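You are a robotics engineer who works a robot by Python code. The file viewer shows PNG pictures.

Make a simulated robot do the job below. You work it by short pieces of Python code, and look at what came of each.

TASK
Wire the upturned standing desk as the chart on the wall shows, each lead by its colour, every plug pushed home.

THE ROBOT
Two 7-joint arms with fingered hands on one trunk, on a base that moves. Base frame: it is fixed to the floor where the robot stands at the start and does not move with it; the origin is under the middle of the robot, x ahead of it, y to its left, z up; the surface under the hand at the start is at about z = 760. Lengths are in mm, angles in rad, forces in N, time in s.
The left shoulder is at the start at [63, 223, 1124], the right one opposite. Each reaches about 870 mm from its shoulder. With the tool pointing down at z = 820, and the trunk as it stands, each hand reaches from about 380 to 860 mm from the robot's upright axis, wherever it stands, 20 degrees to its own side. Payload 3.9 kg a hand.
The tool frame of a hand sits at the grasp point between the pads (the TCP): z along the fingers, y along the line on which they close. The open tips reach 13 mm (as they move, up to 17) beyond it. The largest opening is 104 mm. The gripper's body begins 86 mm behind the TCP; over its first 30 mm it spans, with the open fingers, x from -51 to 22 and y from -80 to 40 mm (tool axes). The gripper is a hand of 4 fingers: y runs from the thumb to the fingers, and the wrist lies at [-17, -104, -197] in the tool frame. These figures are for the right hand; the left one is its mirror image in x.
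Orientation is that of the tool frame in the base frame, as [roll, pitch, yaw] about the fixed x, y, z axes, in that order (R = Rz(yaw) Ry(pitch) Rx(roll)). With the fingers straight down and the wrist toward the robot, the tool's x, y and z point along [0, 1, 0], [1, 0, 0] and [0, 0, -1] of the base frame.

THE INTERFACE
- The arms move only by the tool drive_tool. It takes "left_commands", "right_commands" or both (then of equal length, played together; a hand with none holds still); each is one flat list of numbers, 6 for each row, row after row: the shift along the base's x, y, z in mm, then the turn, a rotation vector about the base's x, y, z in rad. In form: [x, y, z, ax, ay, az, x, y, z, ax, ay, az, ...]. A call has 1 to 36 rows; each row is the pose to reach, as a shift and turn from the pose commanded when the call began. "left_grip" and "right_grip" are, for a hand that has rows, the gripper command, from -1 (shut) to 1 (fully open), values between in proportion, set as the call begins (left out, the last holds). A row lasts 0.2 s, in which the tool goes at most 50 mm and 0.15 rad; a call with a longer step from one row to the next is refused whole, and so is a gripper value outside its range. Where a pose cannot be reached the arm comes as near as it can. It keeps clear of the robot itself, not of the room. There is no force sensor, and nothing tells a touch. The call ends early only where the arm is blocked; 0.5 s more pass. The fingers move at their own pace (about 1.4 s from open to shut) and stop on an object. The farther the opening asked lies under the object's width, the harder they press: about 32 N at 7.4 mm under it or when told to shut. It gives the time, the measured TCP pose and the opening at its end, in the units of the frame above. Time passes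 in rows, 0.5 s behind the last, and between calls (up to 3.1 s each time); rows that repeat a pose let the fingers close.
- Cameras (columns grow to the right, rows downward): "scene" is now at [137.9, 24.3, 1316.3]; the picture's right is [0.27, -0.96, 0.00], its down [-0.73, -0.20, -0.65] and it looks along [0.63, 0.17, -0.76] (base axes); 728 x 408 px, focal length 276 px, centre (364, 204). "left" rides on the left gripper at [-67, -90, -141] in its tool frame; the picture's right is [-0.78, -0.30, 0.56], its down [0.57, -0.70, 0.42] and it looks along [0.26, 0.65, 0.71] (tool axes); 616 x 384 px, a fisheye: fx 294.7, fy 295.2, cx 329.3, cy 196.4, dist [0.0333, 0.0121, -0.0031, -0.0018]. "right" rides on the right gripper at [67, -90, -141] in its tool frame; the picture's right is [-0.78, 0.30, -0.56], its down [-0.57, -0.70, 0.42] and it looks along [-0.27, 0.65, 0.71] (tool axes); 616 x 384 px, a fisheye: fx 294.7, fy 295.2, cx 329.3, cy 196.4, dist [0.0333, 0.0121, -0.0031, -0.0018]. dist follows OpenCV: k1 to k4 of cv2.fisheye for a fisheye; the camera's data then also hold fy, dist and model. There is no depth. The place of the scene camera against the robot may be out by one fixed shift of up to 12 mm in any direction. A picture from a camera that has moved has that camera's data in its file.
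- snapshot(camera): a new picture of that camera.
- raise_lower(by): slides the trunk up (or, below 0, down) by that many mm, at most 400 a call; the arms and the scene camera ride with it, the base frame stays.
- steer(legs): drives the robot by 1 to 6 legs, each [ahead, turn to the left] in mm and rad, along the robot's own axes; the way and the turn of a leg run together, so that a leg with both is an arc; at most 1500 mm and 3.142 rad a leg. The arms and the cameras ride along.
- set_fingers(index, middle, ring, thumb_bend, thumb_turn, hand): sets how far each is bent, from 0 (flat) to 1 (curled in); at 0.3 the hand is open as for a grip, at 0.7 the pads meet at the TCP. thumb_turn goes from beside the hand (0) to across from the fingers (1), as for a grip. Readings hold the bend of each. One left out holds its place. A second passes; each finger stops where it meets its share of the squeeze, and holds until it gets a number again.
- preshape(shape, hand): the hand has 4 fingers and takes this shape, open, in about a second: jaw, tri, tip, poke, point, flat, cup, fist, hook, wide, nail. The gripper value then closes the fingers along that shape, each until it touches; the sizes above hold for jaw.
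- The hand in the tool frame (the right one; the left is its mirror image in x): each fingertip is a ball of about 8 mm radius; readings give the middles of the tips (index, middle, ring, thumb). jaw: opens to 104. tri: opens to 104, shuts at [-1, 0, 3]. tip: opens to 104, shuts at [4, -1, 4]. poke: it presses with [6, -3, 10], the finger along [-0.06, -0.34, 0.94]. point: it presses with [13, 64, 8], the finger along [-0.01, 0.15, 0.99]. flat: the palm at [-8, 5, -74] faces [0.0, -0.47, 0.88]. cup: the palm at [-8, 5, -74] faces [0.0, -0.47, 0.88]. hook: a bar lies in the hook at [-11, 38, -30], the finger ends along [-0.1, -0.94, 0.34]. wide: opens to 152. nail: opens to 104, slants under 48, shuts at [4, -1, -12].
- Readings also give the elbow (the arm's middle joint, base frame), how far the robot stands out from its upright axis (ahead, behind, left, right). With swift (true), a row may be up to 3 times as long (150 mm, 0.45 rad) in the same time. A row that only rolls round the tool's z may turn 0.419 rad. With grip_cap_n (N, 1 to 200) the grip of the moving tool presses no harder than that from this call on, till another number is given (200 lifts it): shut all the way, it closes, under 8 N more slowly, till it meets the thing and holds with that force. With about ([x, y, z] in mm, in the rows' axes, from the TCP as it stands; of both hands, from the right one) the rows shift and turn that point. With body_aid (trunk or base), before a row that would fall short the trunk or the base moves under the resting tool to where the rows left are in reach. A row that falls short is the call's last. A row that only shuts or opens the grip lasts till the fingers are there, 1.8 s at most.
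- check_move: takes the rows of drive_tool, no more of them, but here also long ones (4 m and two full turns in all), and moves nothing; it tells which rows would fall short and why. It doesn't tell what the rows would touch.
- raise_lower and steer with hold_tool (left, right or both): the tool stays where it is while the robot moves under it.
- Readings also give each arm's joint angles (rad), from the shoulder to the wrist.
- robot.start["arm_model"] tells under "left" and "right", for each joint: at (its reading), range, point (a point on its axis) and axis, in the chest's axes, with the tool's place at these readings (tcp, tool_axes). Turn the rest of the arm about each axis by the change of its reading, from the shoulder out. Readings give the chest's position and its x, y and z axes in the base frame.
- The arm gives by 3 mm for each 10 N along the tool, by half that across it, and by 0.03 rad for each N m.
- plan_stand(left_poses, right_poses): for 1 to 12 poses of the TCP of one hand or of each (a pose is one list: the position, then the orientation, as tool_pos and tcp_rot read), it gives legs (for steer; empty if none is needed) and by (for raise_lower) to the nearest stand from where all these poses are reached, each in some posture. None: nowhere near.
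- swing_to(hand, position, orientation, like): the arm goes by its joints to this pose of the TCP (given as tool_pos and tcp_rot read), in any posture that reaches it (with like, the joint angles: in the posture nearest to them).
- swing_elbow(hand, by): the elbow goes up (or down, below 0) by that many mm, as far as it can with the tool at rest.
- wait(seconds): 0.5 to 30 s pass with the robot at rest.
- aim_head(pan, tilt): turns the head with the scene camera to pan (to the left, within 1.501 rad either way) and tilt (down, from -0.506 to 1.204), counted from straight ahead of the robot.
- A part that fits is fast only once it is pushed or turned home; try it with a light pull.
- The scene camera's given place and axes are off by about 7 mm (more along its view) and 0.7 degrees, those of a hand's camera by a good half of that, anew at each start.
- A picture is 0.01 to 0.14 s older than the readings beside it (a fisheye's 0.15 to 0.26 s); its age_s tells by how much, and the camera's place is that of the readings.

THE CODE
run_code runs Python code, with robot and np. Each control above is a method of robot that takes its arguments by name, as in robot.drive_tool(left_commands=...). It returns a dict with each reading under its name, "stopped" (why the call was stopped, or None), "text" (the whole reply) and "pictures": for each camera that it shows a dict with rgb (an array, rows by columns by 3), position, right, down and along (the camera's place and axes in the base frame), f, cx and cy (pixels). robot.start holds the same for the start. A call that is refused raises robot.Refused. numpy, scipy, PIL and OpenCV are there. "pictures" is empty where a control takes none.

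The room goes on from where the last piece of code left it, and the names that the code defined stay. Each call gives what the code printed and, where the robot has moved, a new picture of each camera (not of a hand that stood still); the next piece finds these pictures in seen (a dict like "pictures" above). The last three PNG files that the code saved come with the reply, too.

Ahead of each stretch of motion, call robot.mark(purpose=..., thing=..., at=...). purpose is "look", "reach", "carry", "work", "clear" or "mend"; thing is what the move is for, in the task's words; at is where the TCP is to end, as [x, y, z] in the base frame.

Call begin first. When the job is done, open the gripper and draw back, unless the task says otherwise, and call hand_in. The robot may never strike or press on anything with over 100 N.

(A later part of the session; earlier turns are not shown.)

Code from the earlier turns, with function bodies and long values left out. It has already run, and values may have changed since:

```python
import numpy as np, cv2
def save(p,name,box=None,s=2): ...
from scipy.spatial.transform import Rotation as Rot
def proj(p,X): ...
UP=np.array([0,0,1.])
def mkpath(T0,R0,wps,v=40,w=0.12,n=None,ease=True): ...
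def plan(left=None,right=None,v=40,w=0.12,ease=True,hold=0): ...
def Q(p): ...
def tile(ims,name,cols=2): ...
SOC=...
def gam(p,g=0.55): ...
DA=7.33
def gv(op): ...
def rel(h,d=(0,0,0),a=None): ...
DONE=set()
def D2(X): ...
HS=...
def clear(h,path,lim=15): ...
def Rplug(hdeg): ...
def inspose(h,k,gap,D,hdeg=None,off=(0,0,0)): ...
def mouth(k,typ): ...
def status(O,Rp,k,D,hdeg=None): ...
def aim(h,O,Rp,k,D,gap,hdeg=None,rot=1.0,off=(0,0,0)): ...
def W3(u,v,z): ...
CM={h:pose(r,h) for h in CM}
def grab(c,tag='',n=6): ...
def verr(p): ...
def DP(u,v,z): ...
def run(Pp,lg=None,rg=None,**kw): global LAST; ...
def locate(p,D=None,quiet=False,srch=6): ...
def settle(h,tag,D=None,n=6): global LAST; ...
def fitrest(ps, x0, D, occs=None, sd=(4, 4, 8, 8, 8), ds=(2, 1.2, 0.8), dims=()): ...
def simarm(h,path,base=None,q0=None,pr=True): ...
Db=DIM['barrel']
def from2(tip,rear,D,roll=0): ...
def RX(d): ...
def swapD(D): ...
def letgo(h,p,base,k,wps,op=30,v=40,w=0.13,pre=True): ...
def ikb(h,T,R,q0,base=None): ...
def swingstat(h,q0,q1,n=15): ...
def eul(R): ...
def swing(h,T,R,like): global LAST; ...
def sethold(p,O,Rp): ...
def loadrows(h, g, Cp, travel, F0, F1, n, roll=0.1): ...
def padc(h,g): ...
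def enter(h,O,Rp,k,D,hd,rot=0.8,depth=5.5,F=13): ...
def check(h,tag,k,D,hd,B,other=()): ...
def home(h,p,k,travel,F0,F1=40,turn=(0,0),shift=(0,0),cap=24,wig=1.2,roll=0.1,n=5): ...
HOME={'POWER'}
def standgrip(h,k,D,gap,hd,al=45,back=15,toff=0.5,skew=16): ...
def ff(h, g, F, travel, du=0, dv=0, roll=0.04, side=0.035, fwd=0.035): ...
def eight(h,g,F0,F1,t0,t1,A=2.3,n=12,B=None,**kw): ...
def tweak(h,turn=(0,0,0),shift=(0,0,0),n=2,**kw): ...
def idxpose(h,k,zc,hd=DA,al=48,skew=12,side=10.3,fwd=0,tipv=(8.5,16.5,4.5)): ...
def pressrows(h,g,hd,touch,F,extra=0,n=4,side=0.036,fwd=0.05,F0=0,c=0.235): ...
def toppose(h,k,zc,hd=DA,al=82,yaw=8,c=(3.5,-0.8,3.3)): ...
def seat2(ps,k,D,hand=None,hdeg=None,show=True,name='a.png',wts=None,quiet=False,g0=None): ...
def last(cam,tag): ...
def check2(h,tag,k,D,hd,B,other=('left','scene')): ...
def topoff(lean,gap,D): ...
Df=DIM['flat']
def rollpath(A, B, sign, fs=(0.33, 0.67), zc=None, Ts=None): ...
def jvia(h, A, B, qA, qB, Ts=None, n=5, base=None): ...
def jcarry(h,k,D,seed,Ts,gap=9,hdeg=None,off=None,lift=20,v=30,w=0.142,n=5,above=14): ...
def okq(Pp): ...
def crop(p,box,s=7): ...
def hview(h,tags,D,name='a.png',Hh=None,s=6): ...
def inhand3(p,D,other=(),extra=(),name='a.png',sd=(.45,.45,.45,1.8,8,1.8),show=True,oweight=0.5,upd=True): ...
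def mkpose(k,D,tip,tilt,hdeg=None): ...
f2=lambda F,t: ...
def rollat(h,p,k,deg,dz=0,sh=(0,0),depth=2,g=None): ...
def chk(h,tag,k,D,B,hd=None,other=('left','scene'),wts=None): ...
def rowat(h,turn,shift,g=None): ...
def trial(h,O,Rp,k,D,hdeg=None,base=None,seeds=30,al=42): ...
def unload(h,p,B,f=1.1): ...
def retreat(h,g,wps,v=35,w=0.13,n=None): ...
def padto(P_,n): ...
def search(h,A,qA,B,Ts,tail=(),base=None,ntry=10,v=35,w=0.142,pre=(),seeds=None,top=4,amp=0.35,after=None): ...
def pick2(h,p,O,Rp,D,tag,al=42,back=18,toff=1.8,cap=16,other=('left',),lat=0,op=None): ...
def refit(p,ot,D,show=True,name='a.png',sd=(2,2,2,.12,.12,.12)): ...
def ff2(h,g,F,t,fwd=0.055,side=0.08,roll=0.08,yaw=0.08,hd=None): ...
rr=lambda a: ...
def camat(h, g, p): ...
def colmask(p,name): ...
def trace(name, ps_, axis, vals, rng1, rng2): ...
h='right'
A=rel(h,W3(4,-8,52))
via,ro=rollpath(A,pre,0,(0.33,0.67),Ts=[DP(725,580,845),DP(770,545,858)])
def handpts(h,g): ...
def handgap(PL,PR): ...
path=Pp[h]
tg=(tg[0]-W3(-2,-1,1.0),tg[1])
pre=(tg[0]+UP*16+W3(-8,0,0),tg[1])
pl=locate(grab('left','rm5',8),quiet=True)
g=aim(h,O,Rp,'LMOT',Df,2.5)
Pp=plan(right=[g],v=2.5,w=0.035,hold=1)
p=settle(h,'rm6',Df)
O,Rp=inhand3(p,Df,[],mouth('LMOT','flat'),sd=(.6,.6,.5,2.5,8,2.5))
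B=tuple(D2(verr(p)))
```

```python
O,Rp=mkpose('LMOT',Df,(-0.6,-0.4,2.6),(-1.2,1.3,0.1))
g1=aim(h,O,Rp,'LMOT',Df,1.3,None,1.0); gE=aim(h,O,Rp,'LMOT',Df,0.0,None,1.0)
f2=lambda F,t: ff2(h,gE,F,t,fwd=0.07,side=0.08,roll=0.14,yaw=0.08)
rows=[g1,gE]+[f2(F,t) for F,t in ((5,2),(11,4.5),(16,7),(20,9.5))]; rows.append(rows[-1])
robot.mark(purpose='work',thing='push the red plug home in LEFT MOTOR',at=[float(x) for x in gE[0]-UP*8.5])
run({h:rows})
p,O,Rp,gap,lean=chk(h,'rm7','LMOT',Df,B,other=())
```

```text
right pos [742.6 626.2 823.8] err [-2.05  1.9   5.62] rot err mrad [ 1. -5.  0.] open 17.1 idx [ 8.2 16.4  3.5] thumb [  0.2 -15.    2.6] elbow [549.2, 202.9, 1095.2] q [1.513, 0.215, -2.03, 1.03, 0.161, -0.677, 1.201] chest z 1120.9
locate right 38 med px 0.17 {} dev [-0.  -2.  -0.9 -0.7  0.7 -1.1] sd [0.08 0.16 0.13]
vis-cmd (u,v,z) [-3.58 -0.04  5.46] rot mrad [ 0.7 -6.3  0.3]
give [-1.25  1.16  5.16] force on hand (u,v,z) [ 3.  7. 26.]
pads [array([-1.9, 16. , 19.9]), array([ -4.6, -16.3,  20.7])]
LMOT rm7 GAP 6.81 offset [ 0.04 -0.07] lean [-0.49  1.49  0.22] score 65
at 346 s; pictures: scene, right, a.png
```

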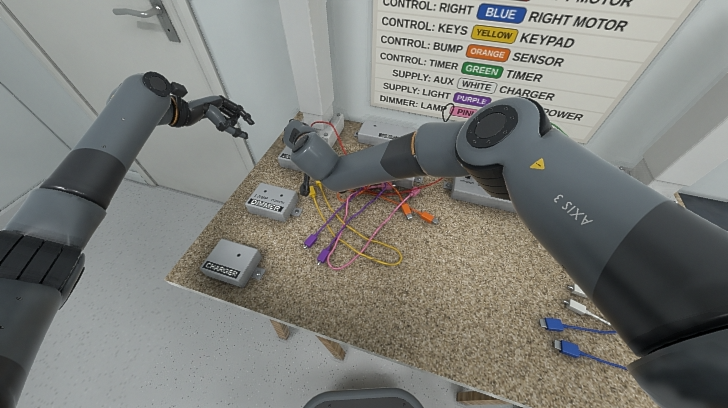

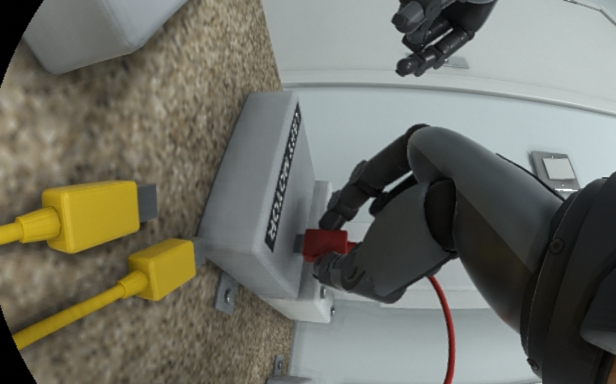

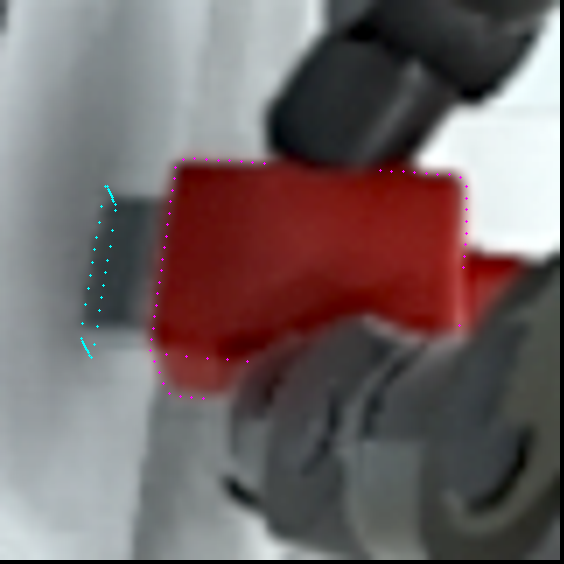

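```python
f3=lambda F,t,du: (ff2(h,gE,F,t,fwd=0.07,side=0.07,roll=0.14,yaw=0.08)[0]+W3(du,0,0),ff2(h,gE,F,t,fwd=0.07,side=0.07,roll=0.14,yaw=0.08)[1])
rows=[f3(*a) for a in ((15,7.5,0.6),(20,9.5,1.0),(25,11.5,1.0),(29,13.5,0.9),(32,15,0.8))]; rows.append(rows[-1]); run({h:rows})
p,O,Rp,gap,lean=chk(h,'rm8','LMOT',Df,B,other=())
```

```text
right pos [744.  624.3 820.5] err [-2.39  0.59  7.81] rot err mrad [ 5. -6.  6.] open 17.0 idx [ 8.2 16.4  3.5] thumb [  0.2 -15.    2.6] elbow [547.9, 202.4, 1087.9] q [1.487, 0.215, -2.014, 1.011, 0.113, -0.681, 1.241] chest z 1121.4
locate right 34 med px 0.2 {} dev [ 1.2 -2.6 -1.1  1.  -0.4 -0.8] sd [0.08 0.17 0.15]
vis-cmd (u,v,z) [-4.04 -0.09  7.94] rot mrad [ 3.5 -6.5  6.4]
give [-1.72  1.12  7.64] force on hand (u,v,z) [ 5.  7. 38.]
pads [array([-0.5, 15.3, 17.5]), array([ -3.5, -17. ,  17.2])]
LMOT rm8 GAP 4.75 offset [ 0.04 -0.05] lean [1.02 4.01 0.23] score 65
at 348 s; pictures: scene, a.png
```

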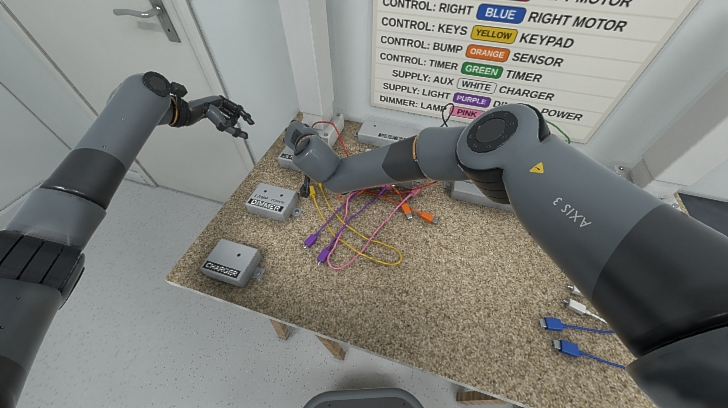

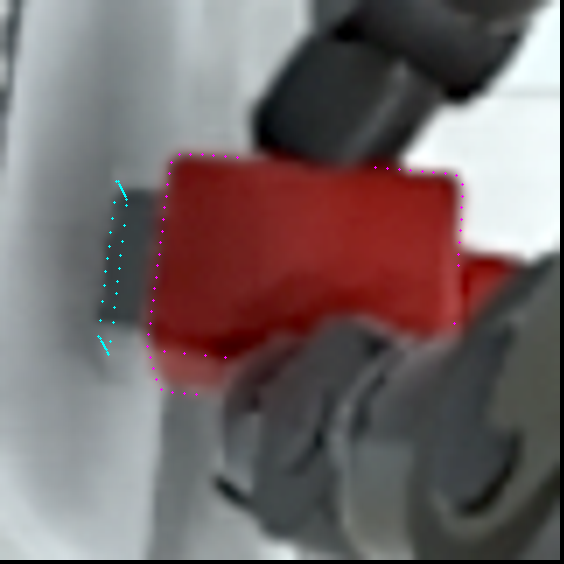

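```python
rows=[rowat(h,t,s) for t,s in (((-0.3,0,0.3),(-1.4,0.5,2.5)),((-0.8,0,0.5),(-2.6,1.0,4.3)),((-0.8,0,0.5),(-2.3,0.8,2.5)),((-0.8,0,0.5),(-2.0,0.6,0.6)),((-0.8,0,0.5),(-1.8,0.4,-1.2)),((-0.8,0,0.5),(-1.8,0.4,-1.2)))]
run({h:rows})
p,O,Rp,gap,lean=chk(h,'rm9','LMOT',Df,B,other=())
```

```text
right pos [741.5 625.2 820.9] err [-3.04  1.25  9.41] rot err mrad [ 7. -6. -1.] open 17.1 idx [ 7.1 14.3  4.2] thumb [  1.2 -14.6   2.2] elbow [548.3, 202.3, 1087.2] q [1.489, 0.209, -2.012, 1.012, 0.126, -0.686, 1.222] chest z 1121.5
locate right 35 med px 0.2 {} dev [ 0.6 -2.5 -2.  -1.1  1.   0. ] sd [0.08 0.17 0.15]
vis-cmd (u,v,z) [-3.32 -0.4   9.31] rot mrad [ 6.9 -7.6 -1.7]
give [-0.99  0.81  9.01] force on hand (u,v,z) [10.  4. 47.]
pads [array([-0.9, 13. , 17.4]), array([ -5.4, -16.2,  17.1])]
LMOT rm9 GAP 4.40 offset [ 0.02 -0.02] lean [ 0.77  1.71 -0.2 ] score 66
at 349 s; pictures: scene, a.png
```

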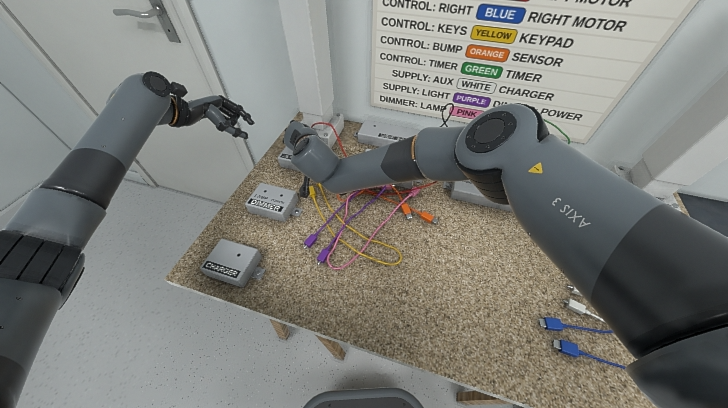

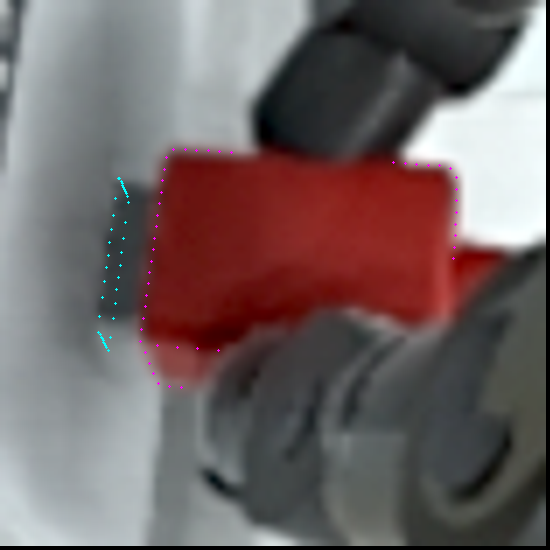

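```python
pl=locate(grab('left','rm9',12),quiet=True); ps=locate(grab('scene','rm9',12),quiet=True)
ims=[]
for x in (pl,):
    q=Q(x); c=proj(q,SOC['LMOT']+UP*22).astype(int); box=(c[0]-30,c[1]-35,c[0]+30,c[1]+25); s=14; im=crop(gam(x,.7),box,s)
    for lv,col in ((-4,(0,255,255)),(0,(255,255,255)),(4,(0,255,0))):
        Rp=Rot.from_rotvec(np.radians(W3(0.8,lv,0))).as_matrix()@Rplug(DA); O=SOC['LMOT']-UP*2-Rp[:,0]*6.4
        pts=[O+Rp@np.array([-27.2,a*10,b*6.15]) for a,b in ((1,1),(1,-1),(-1,-1),(-1,1))]; uv=(proj(q,np.array(pts))+.5-box[:2])*s
        cv2.polylines(im,[uv.astype(np.int32)],True,col,1)
        uv=(proj(q,np.array([O-Rp[:,0]*27.2,O-Rp[:,0]*40]))+.5-box[:2])*s; cv2.polylines(im,[uv.astype(np.int32)],False,col,1)
    ims.append(im); ims.append(crop(gam(x,.7),box,s))
tile(ims,'a.png')
```

```text
at 349 s; pictures: a.png
```

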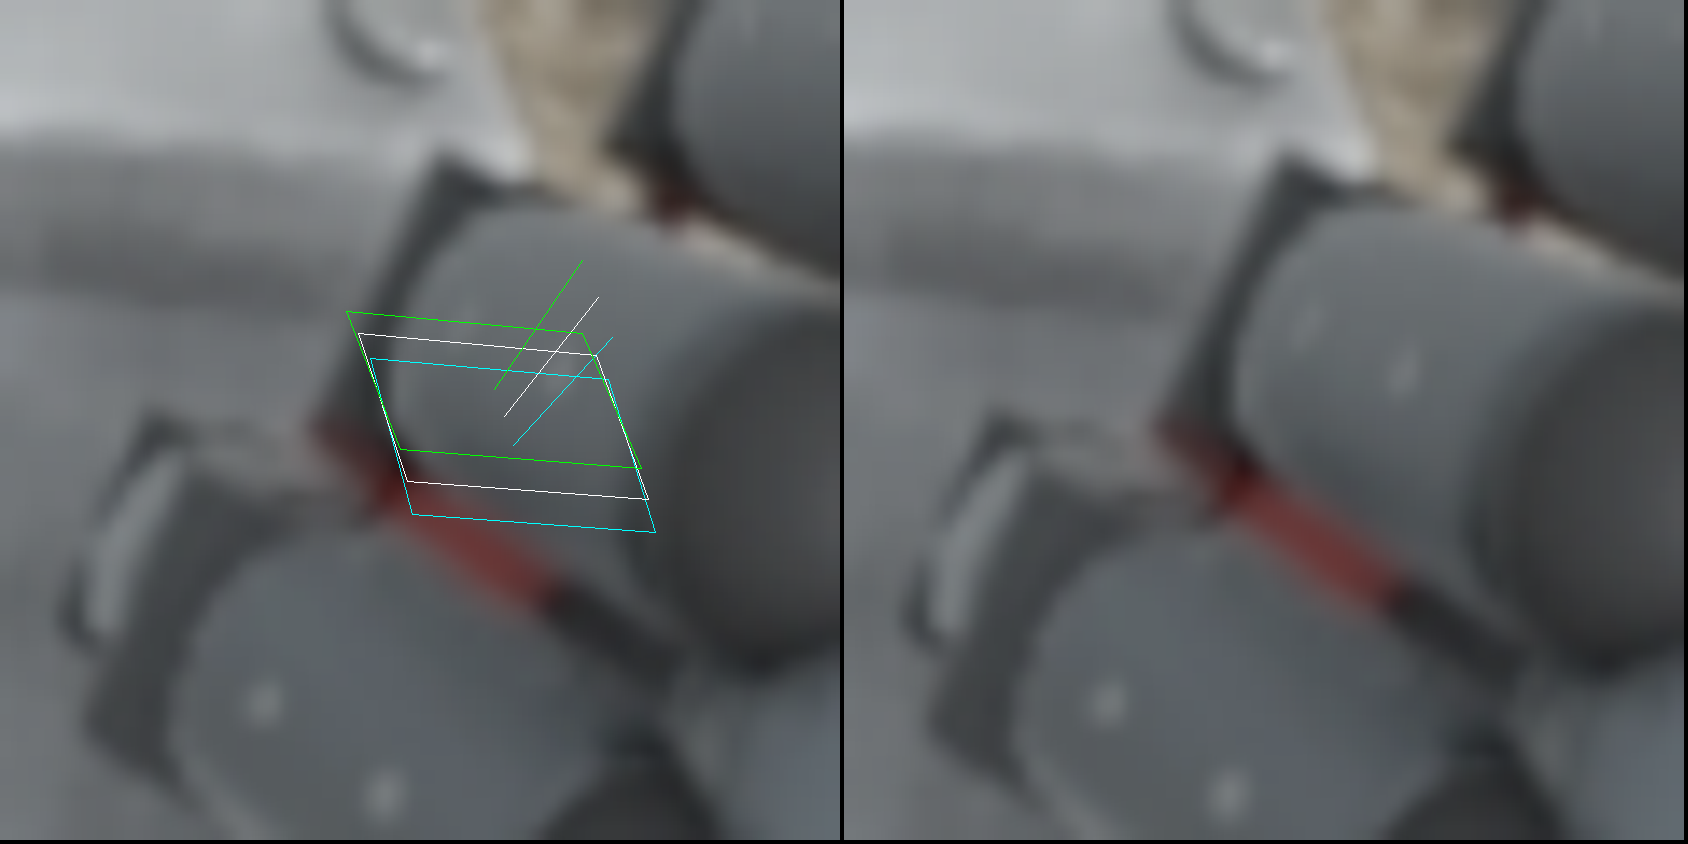

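```python
rows=[rowat(h,t,s) for t,s in (((0,0,0),(-0.9,0.3,2.5)),((0,0,0),(-1.7,0.5,3.5)),((0,0,0),(-1.5,0.4,1.5)),((0,0,0),(-1.4,0.3,0.5)),((0,0,0),(-1.4,0.3,0.5)))]
run({h:rows})
p,O,Rp,gap,lean=chk(h,'rm10','LMOT',Df,B,other=())
```

```text
right pos [741.4 625.9 820.4] err [-1.71  1.83  8.41] rot err mrad [  9. -10.  -1.] open 16.7 idx [ 7.1 14.3  4.2] thumb [  1.2 -14.6   2.2] elbow [548.3, 202.3, 1087.2] q [1.489, 0.213, -2.011, 1.019, 0.124, -0.689, 1.22] chest z 1121.5
locate right 35 med px 0.16 {} dev [ 0.5 -2.6 -2.4 -0.8  0.1  0.6] sd [0.08 0.17 0.15]
vis-cmd (u,v,z) [-2.53 -0.82  8.44] rot mrad [ 6.8 -8.7 -1.1]
give [-0.2   0.39  8.14] force on hand (u,v,z) [12.  2. 43.]
pads [array([-1.5, 12.9, 17. ]), array([ -6. , -16.3,  16.8])]
LMOT rm10 GAP 4.16 offset [ 0.03 -0.01] lean [0.8  0.17 0.05] score 66
at 350 s; pictures: scene, a.png
```

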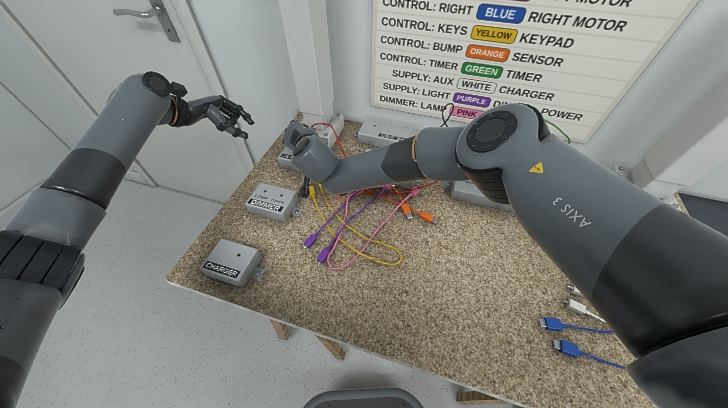

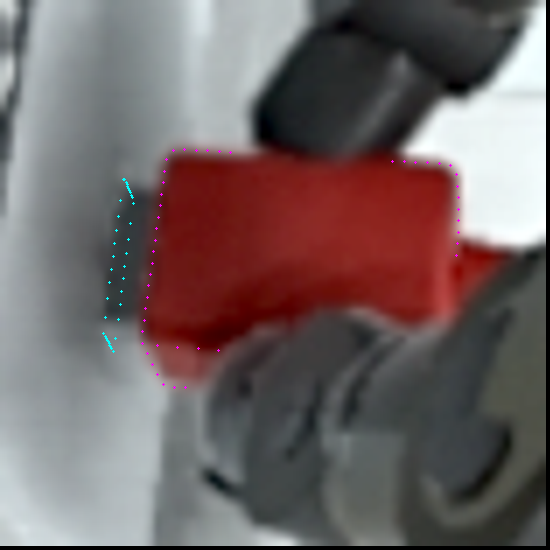

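```python
rows=[rowat(h,t,s) for t,s in (((-0.5,0,0),(0.2,0.2,3.5)),((-1.2,0,0),(0.9,0.3,6.3)),((-1.2,0,0),(1.9,-0.2,4.3)),((-1.2,0,0),(2.9,-0.7,2.2)),((-1.2,0,0),(3.9,-1.2,0.2)),((-1.2,0,0),(4.3,-1.4,-0.8)),((-1.2,0,0),(4.3,-1.4,-0.8)))]
run({h:rows})
p,O,Rp,gap,lean=chk(h,'rm11','LMOT',Df,B,other=())
```

```text
right pos [745.2 625.4 820.2] err [-2.34  2.05  9.02] rot err mrad [ 8. -7.  4.] open 16.6 idx [ 7.7 14.6  3.4] thumb [  3.1 -16.4   2.4] elbow [545.9, 203.5, 1092.2] q [1.515, 0.209, -2.037, 1.021, 0.168, -0.675, 1.206] chest z 1117.2
locate right 38 med px 0.21 {} dev [ 0.8 -0.7 -1.2 -0.7 -1.3  0.5] sd [0.07 0.16 0.13]
vis-cmd (u,v,z) [-5.32 -0.07  9.17] rot mrad [ 7.  -6.9  3. ]
give [-2.99  1.14  8.87] force on hand (u,v,z) [ 1.  6. 43.]
pads [array([-1. , 12.8, 16.7]), array([ -5.8, -18.2,  15.1])]
LMOT rm11 GAP 3.61 offset [0.03 0.  ] lean [3.97 1.94 0.07] score 67
at 352 s; pictures: scene, a.png
```

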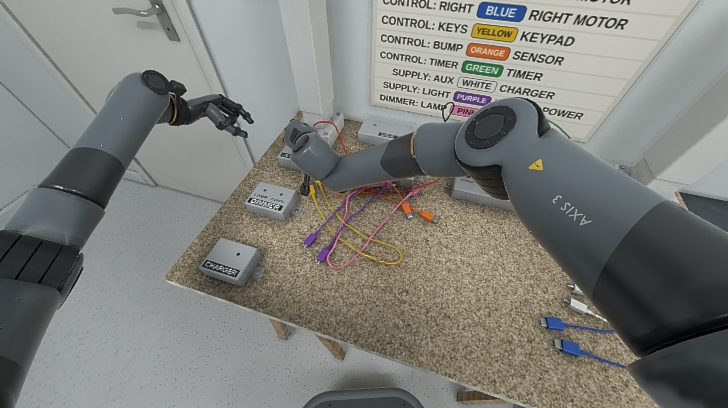

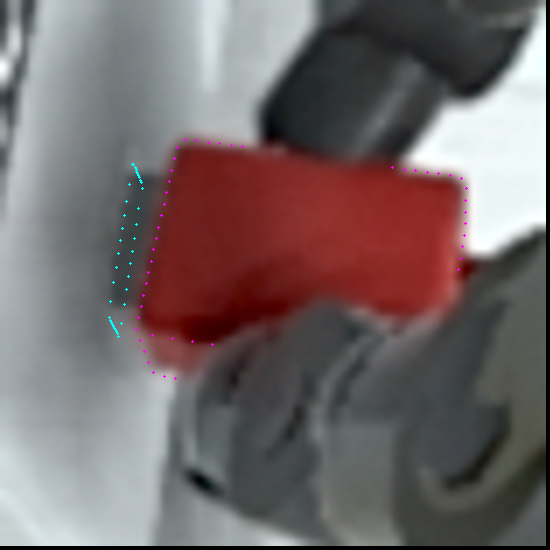

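```python
rows=[rollat(h,p,'LMOT',(d,0),dz,(du,dv)) for d,dz,du,dv in ((-1.5,3,-1.2,0.4),(-3.6,5.5,-2.2,0.7),(-3.8,3.5,-1.4,0.4),(-3.8,1.5,-0.5,0.1),(-3.8,-0.3,0.2,-0.1),(-3.8,-0.3,0.2,-0.1))]
run({h:rows})
p,O,Rp,gap,lean=chk(h,'rm12','LMOT',Df,B,other=())
```

```text
right pos [746.1 626.9 819.1] err [-1.45  2.04  8.06] rot err mrad [ 3. -7.  5.] open 17.1 idx [ 7.7 14.6  3.4] thumb [  3.1 -16.4   2.4] elbow [539.1, 209.8, 1097.0] q [1.538, 0.176, -2.056, 1.0, 0.283, -0.67, 1.093] chest z 1117.3
locate right 42 med px 0.14 {} dev [ 0.  -3.9 -2.1 -1.2 -0.3  0.3] sd [0.07 0.14 0.11]
vis-cmd (u,v,z) [-5.21  0.13  8.62] rot mrad [ 3.1 -7.4  5.1]
give [-2.88  1.34  8.32] force on hand (u,v,z) [ 0.  6. 40.]
pads [array([-0.7, 14. , 14.9]), array([ -5.5, -16.9,  15.4])]
LMOT rm12 GAP 2.65 offset [0.01 0.02] lean [1.43 1.72 0.01] score 67
at 353 s; pictures: scene, right, a.png
```

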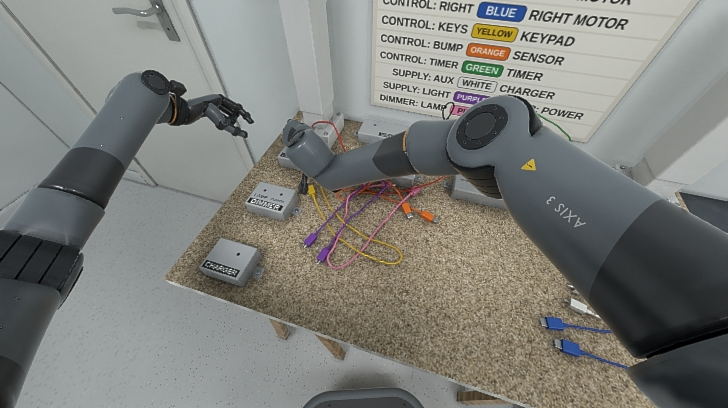

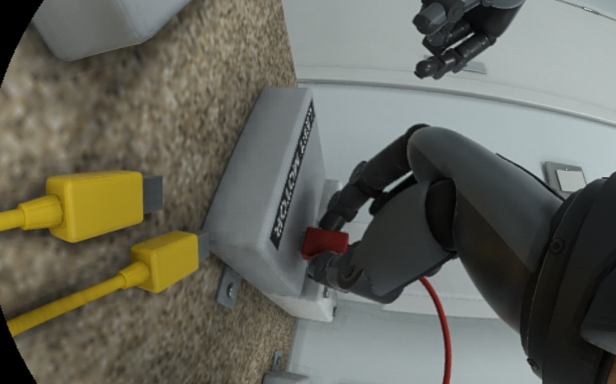

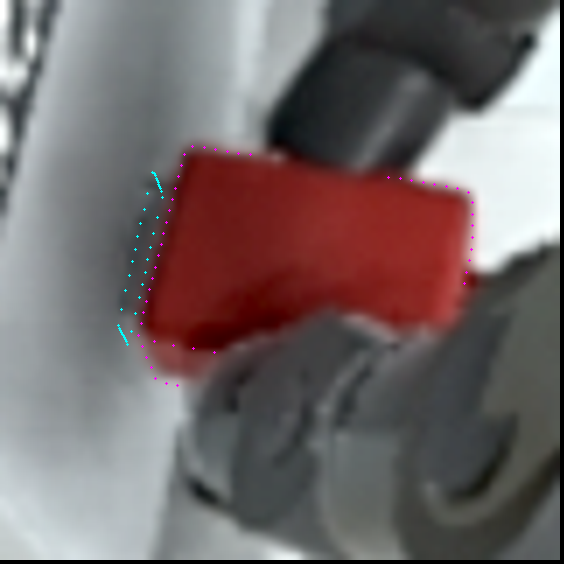

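```python
rows=[rollat(h,p,'LMOT',(d,0),dz,(du,dv),depth=3) for d,dz,du,dv in ((-1.2,2.5,-0.9,0.2),(-2.4,4,-1.3,0.2),(-2.6,2,-0.4,-0.2),(-2.6,0,0.5,-0.5),(-2.6,-1.3,1.0,-0.7),(-2.6,-1.3,1.0,-0.7))]
run({h:rows})
p,O,Rp,gap,lean=chk(h,'rm13','LMOT',Df,B,other=())
```

```text
right pos [744.6 627.7 817.4] err [-3.89  2.32  7.62] rot err mrad [ 4. -6.  6.] open 17.0 idx [ 7.7 14.6  3.4] thumb [  1.6 -15.9   3.4] elbow [537.1, 218.5, 1097.1] q [1.548, 0.152, -2.068, 0.974, 0.36, -0.661, 1.019] chest z 1117.2
locate right 43 med px 0.19 {} dev [ 0.3 -3.3 -3.  -0.8  0.5  1.1] sd [0.07 0.14 0.11]
vis-cmd (u,v,z) [-5.09  1.02  8.46] rot mrad [ 4.2 -4.9  6.3]
give [-2.76  2.23  8.16] force on hand (u,v,z) [ 1. 12. 39.]
pads [array([ 0.4, 15. , 12.8]), array([ -2.6, -15.8,  15.3])]
LMOT rm13 GAP 2.10 offset [0.01 0.07] lean [-1.03  3.95  1.24] score 66
at 355 s; pictures: scene, a.png
```

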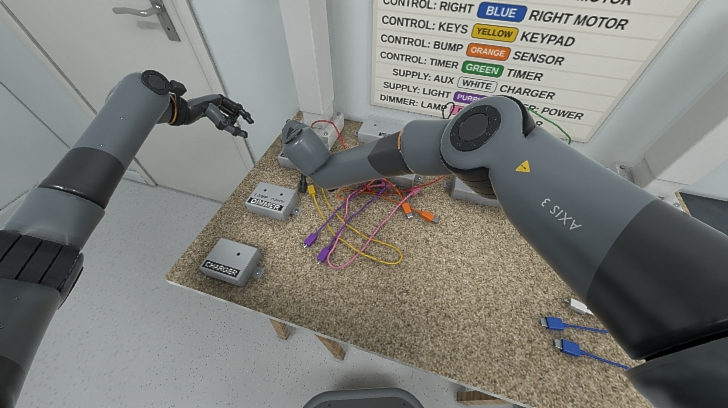

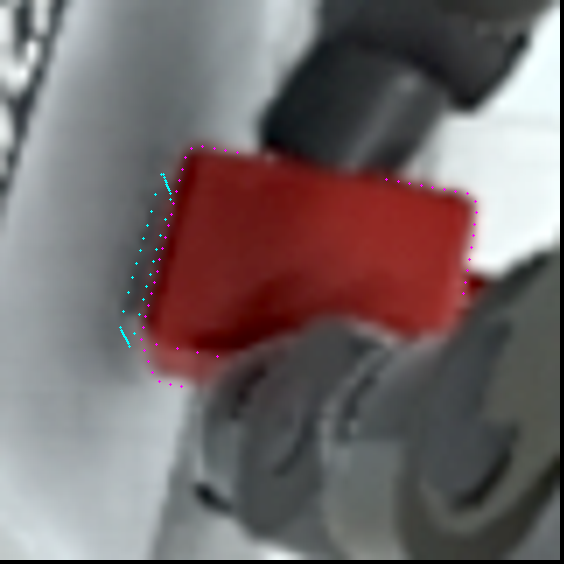

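```python
rows=[rowat(h,t,s) for t,s in (((0.2,0,-0.3),(-1.2,0.2,2)),((0.5,0,-0.6),(-2.2,0.2,2.5)),((0.5,0,-0.6),(-2.2,0.0,1)),((0.5,0,-0.6),(-1.9,-0.2,-0.7)),((0.5,0,-0.6),(-1.9,-0.2,-0.7)))]
run({h:rows})
p,O,Rp,gap,lean=chk(h,'rm14','LMOT',Df,B,other=())
```

```text
right pos [745.3 626.4 816.1] err [-1.34  1.5   7.01] rot err mrad [ 2. -6.  5.] open 16.8 idx [ 8.  13.7  4.2] thumb [  2.2 -15.7   3.2] elbow [533.7, 217.7, 1093.2] q [1.543, 0.15, -2.063, 0.979, 0.351, -0.681, 1.028] chest z 1117.3
locate right 42 med px 0.14 {} dev [-0.3 -2.5 -1.7 -0.2 -0.3  0.4] sd [0.07 0.15 0.11]
vis-cmd (u,v,z) [-4.39  0.53  7.77] rot mrad [ 2.  -7.3  3.8]
give [-2.06  1.73  7.47] force on hand (u,v,z) [ 3.  9. 37.]
pads [array([-0.3, 13.4, 10.7]), array([ -4.4, -16.2,  13.5])]
LMOT rm14 GAP 0.68 offset [0.03 0.  ] lean [-0.91  2.26  0.13] score 66
at 356 s; pictures: scene, a.png
```

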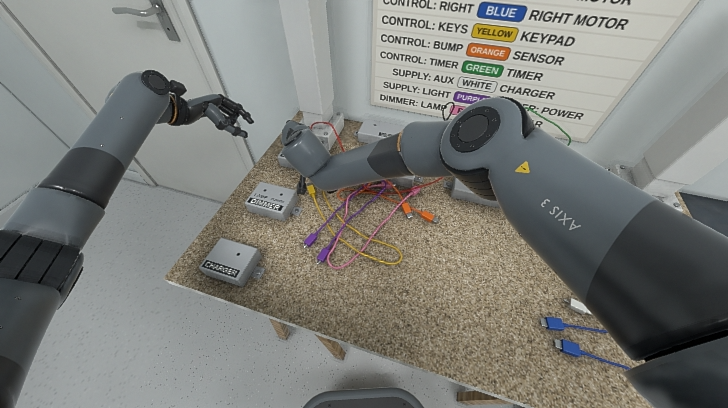

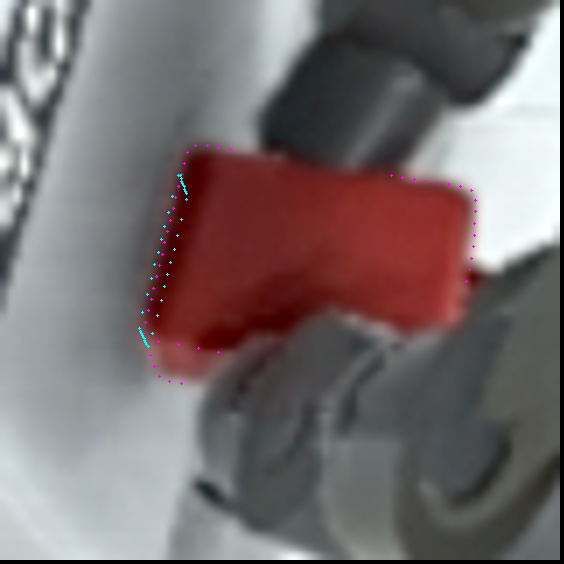

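```python
rows=[rowat(h,t,s) for t,s in (((0.3,0,0),(-0.9,-0.1,1)),((0.6,0,0),(-1.6,-0.2,0.8)),((0.6,0,0),(-1.4,-0.3,-0.6)),((0.6,0,0),(-1.4,-0.3,-0.6)))]
run({h:rows})
p,O,Rp,gap,lean=chk(h,'rm15','LMOT',Df,B,other=())
```

```text
right pos [744.8 626.  815.7] err [-0.5   1.63  7.2 ] rot err mrad [ 5. -3.  5.] open 16.7 idx [ 8.  13.7  4.2] thumb [  2.2 -15.7   3.2] elbow [537.8, 215.1, 1100.3] q [1.548, 0.152, -2.08, 0.983, 0.34, -0.674, 1.068] chest z 1119.1
locate right 42 med px 0.15 {} dev [ 0.2 -3.  -1.1 -1.7  1.2  0.9] sd [0.07 0.14 0.11]
vis-cmd (u,v,z) [-3.93  0.39  7.99] rot mrad [ 4.6 -3.5  5.6]
give [-1.6   1.6   7.69] force on hand (u,v,z) [ 5.  8. 39.]
pads [array([-1.3, 13. , 10.6]), array([ -5.3, -16.6,  12.9])]
LMOT rm15 GAP 0.25 offset [ 0.04 -0.03] lean [-0.62  1.87  0.01] score 66
at 357 s; pictures: scene, a.png
```

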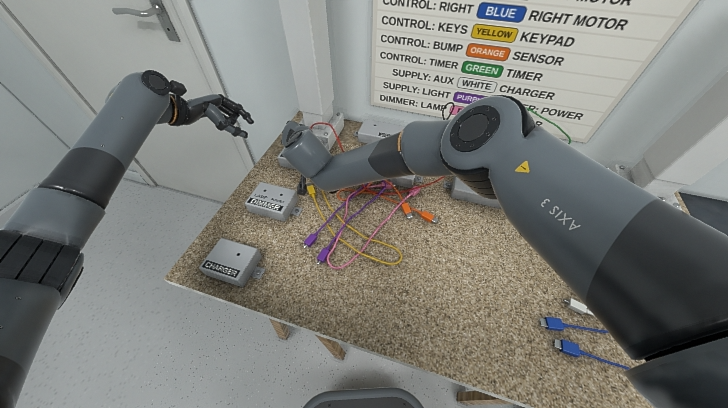

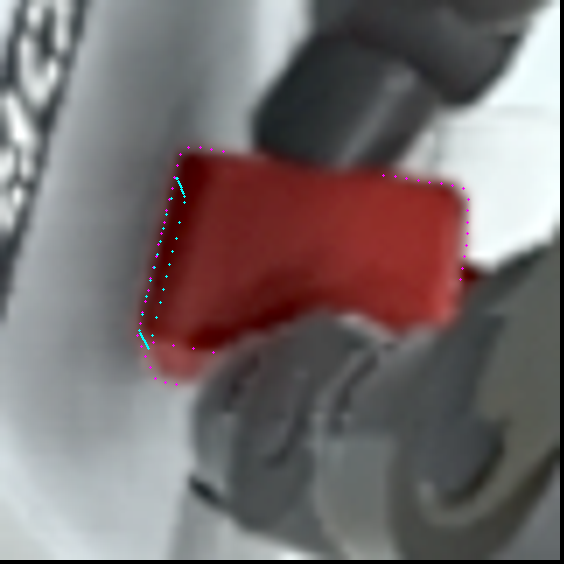

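```python
HOME.add('LMOT')
def release(h,p,B,k,wps,op=34,v=32,w=0.13,what=None,back=22):
    g=unload(h,p,B,0.95); z=g[1][:,2]; a=z*[1,1,0]; a/=np.linalg.norm(a); gk='lg' if h=='left' else 'rg'
    b=(g[0]-a*back+UP*4,g[1]); P0=[g,g]+mkpath(g[0],g[1],[b],11,w,ease=False)+mkpath(*b,wps,v,w)
    clear(h,P0[2:],8); q=simarm(h,P0); r=okq({h:P0}); assert r is True,r
    robot.mark(purpose='clear',thing='let go of the plug in '+(what or k),at=[float(x) for x in wps[-1][0]])
    run(plan(**{h:[g]},v=6,ease=False)); run({h:P0},**{gk:gv(op)}); DONE.add(k); HOME.add(k)
A=(CM[h][0]+W3(-75,-25,62),CM[h][1])
release(h,p,B,'LMOT',[A],what='LEFT MOTOR')
pl=locate(grab('left','rm16',8),quiet=True); ps=locate(grab('scene','rm16',8),quiet=True); p=settle(h,'rm16')
seat2([p,pl],'LMOT',Df,None,DA,wts=[1,1],name='b.png')
PuNo,PuNr=fitrest([ps],(464.4,444.7,180,0,0),Db,sd=(4,4,8,3,3)); PuFo,PuFr=fitrest([ps],(485.9,491.4,172,0,0),Db,sd=(4,4,8,3,3))
```

```text
clear right []
right fail [] margin 0.48 worst (86, 'fore', 'DIMMER', 0) end q [ 1.72  0.35 -2.02  1.5   0.36 -0.95  1.09] elbow [ 558.  187. 1166.]
right pos [743.5 626.  816.5] err [-0.1   0.32  0.69] rot err mrad [ 4.  2. -1.] open 16.6 idx [ 8.  13.7  4.2] thumb [  2.2 -15.7   3.2] elbow [533.0, 215.3, 1100.8] q [1.555, 0.159, -2.075, 1.0, 0.349, -0.686, 1.061] chest z 1118.8
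right pos [673.2 590.6 869.4] err [-0.9  0.6 -1.1] rot err mrad [ 4.  1. -1.] open 35.8 idx [ 9.3 25.1  4.3] thumb [  0.4 -25.8   3.4] elbow [561.5, 184.2, 1161.7] q [1.703, 0.36, -2.0, 1.51, 0.354, -0.96, 1.084] chest z 1119.2
locate right 68 med px 0.1 3 dev [ 0.8 -0.7 -2.9  1.1 -0.7  0.9] sd [0.07 0.16 0.13]
vis-cmd (u,v,z) [-0.14 -1.13 -2.39] rot mrad [ 4.  -1.2 -0.9]
LMOT rm16 GAP 0.39 offset [-0.05 -0.04] lean [-0.14  1.84  0.44] score 61
O [464.71 444.7  768.44] desk [517.65 381.78 768.44] dir -178.3 pitch(nose down) 0.8 roll -1.2
score 61.2 {}
O [486.   491.74 768.48] desk [544.77 425.72 768.48] dir 170.8 pitch(nose down) 0.9 roll -1.6
score 62.5 {}
at 361 s; pictures: scene, right, b.png
```

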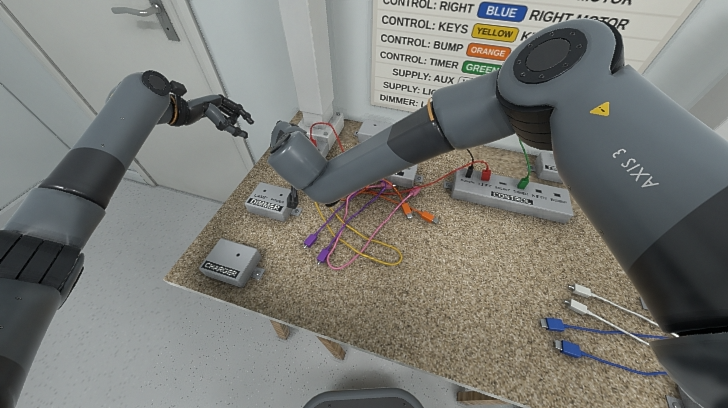

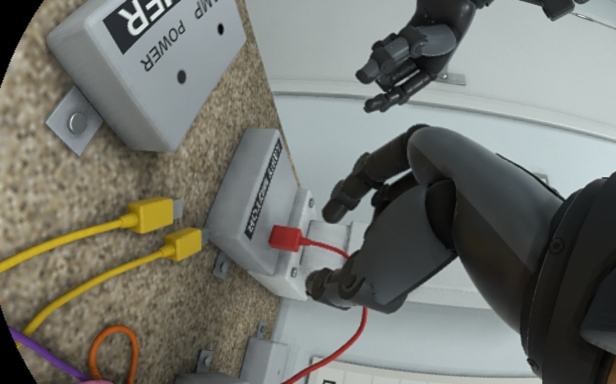

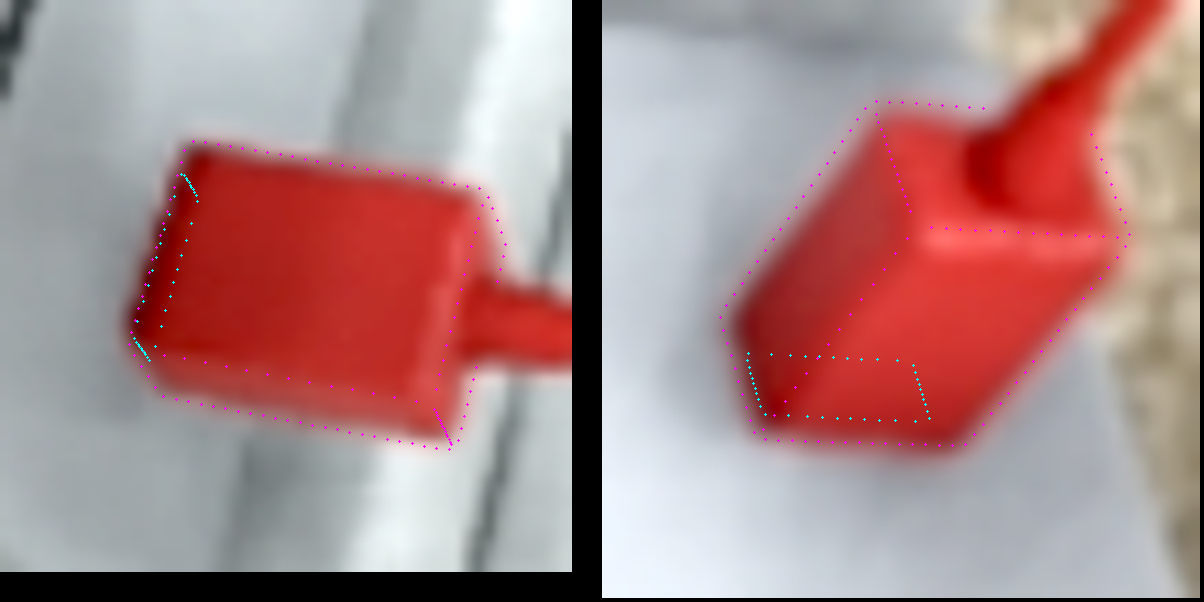

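```python
import inspect
ps=locate(grab('scene','n0',8)); pl=locate(grab('left','n0',8)); pr=locate(grab('right','n0',8))
save(ps,'a.png',s=2.5); save(pl,'b.png',s=2.5); save(pr,'c.png',s=2.5)
```

```text
locate scene 436 med px 0.05 0 dev [ 1.2 -2.  -0.4  0.6 -0.3  1.2] sd [0.25 0.25 0.16]
locate left 27 med px 0.1 2 dev [-0.4 -1.2 -0.6 -0.1  0.   1.5] sd [0.36 0.43 0.64]
locate right 67 med px 0.11 3 dev [ 0.8 -0.7 -2.9  1.1 -0.7  0.9] sd [0.07 0.16 0.13]
at 361 s; pictures: a.png, b.png, c.png
```

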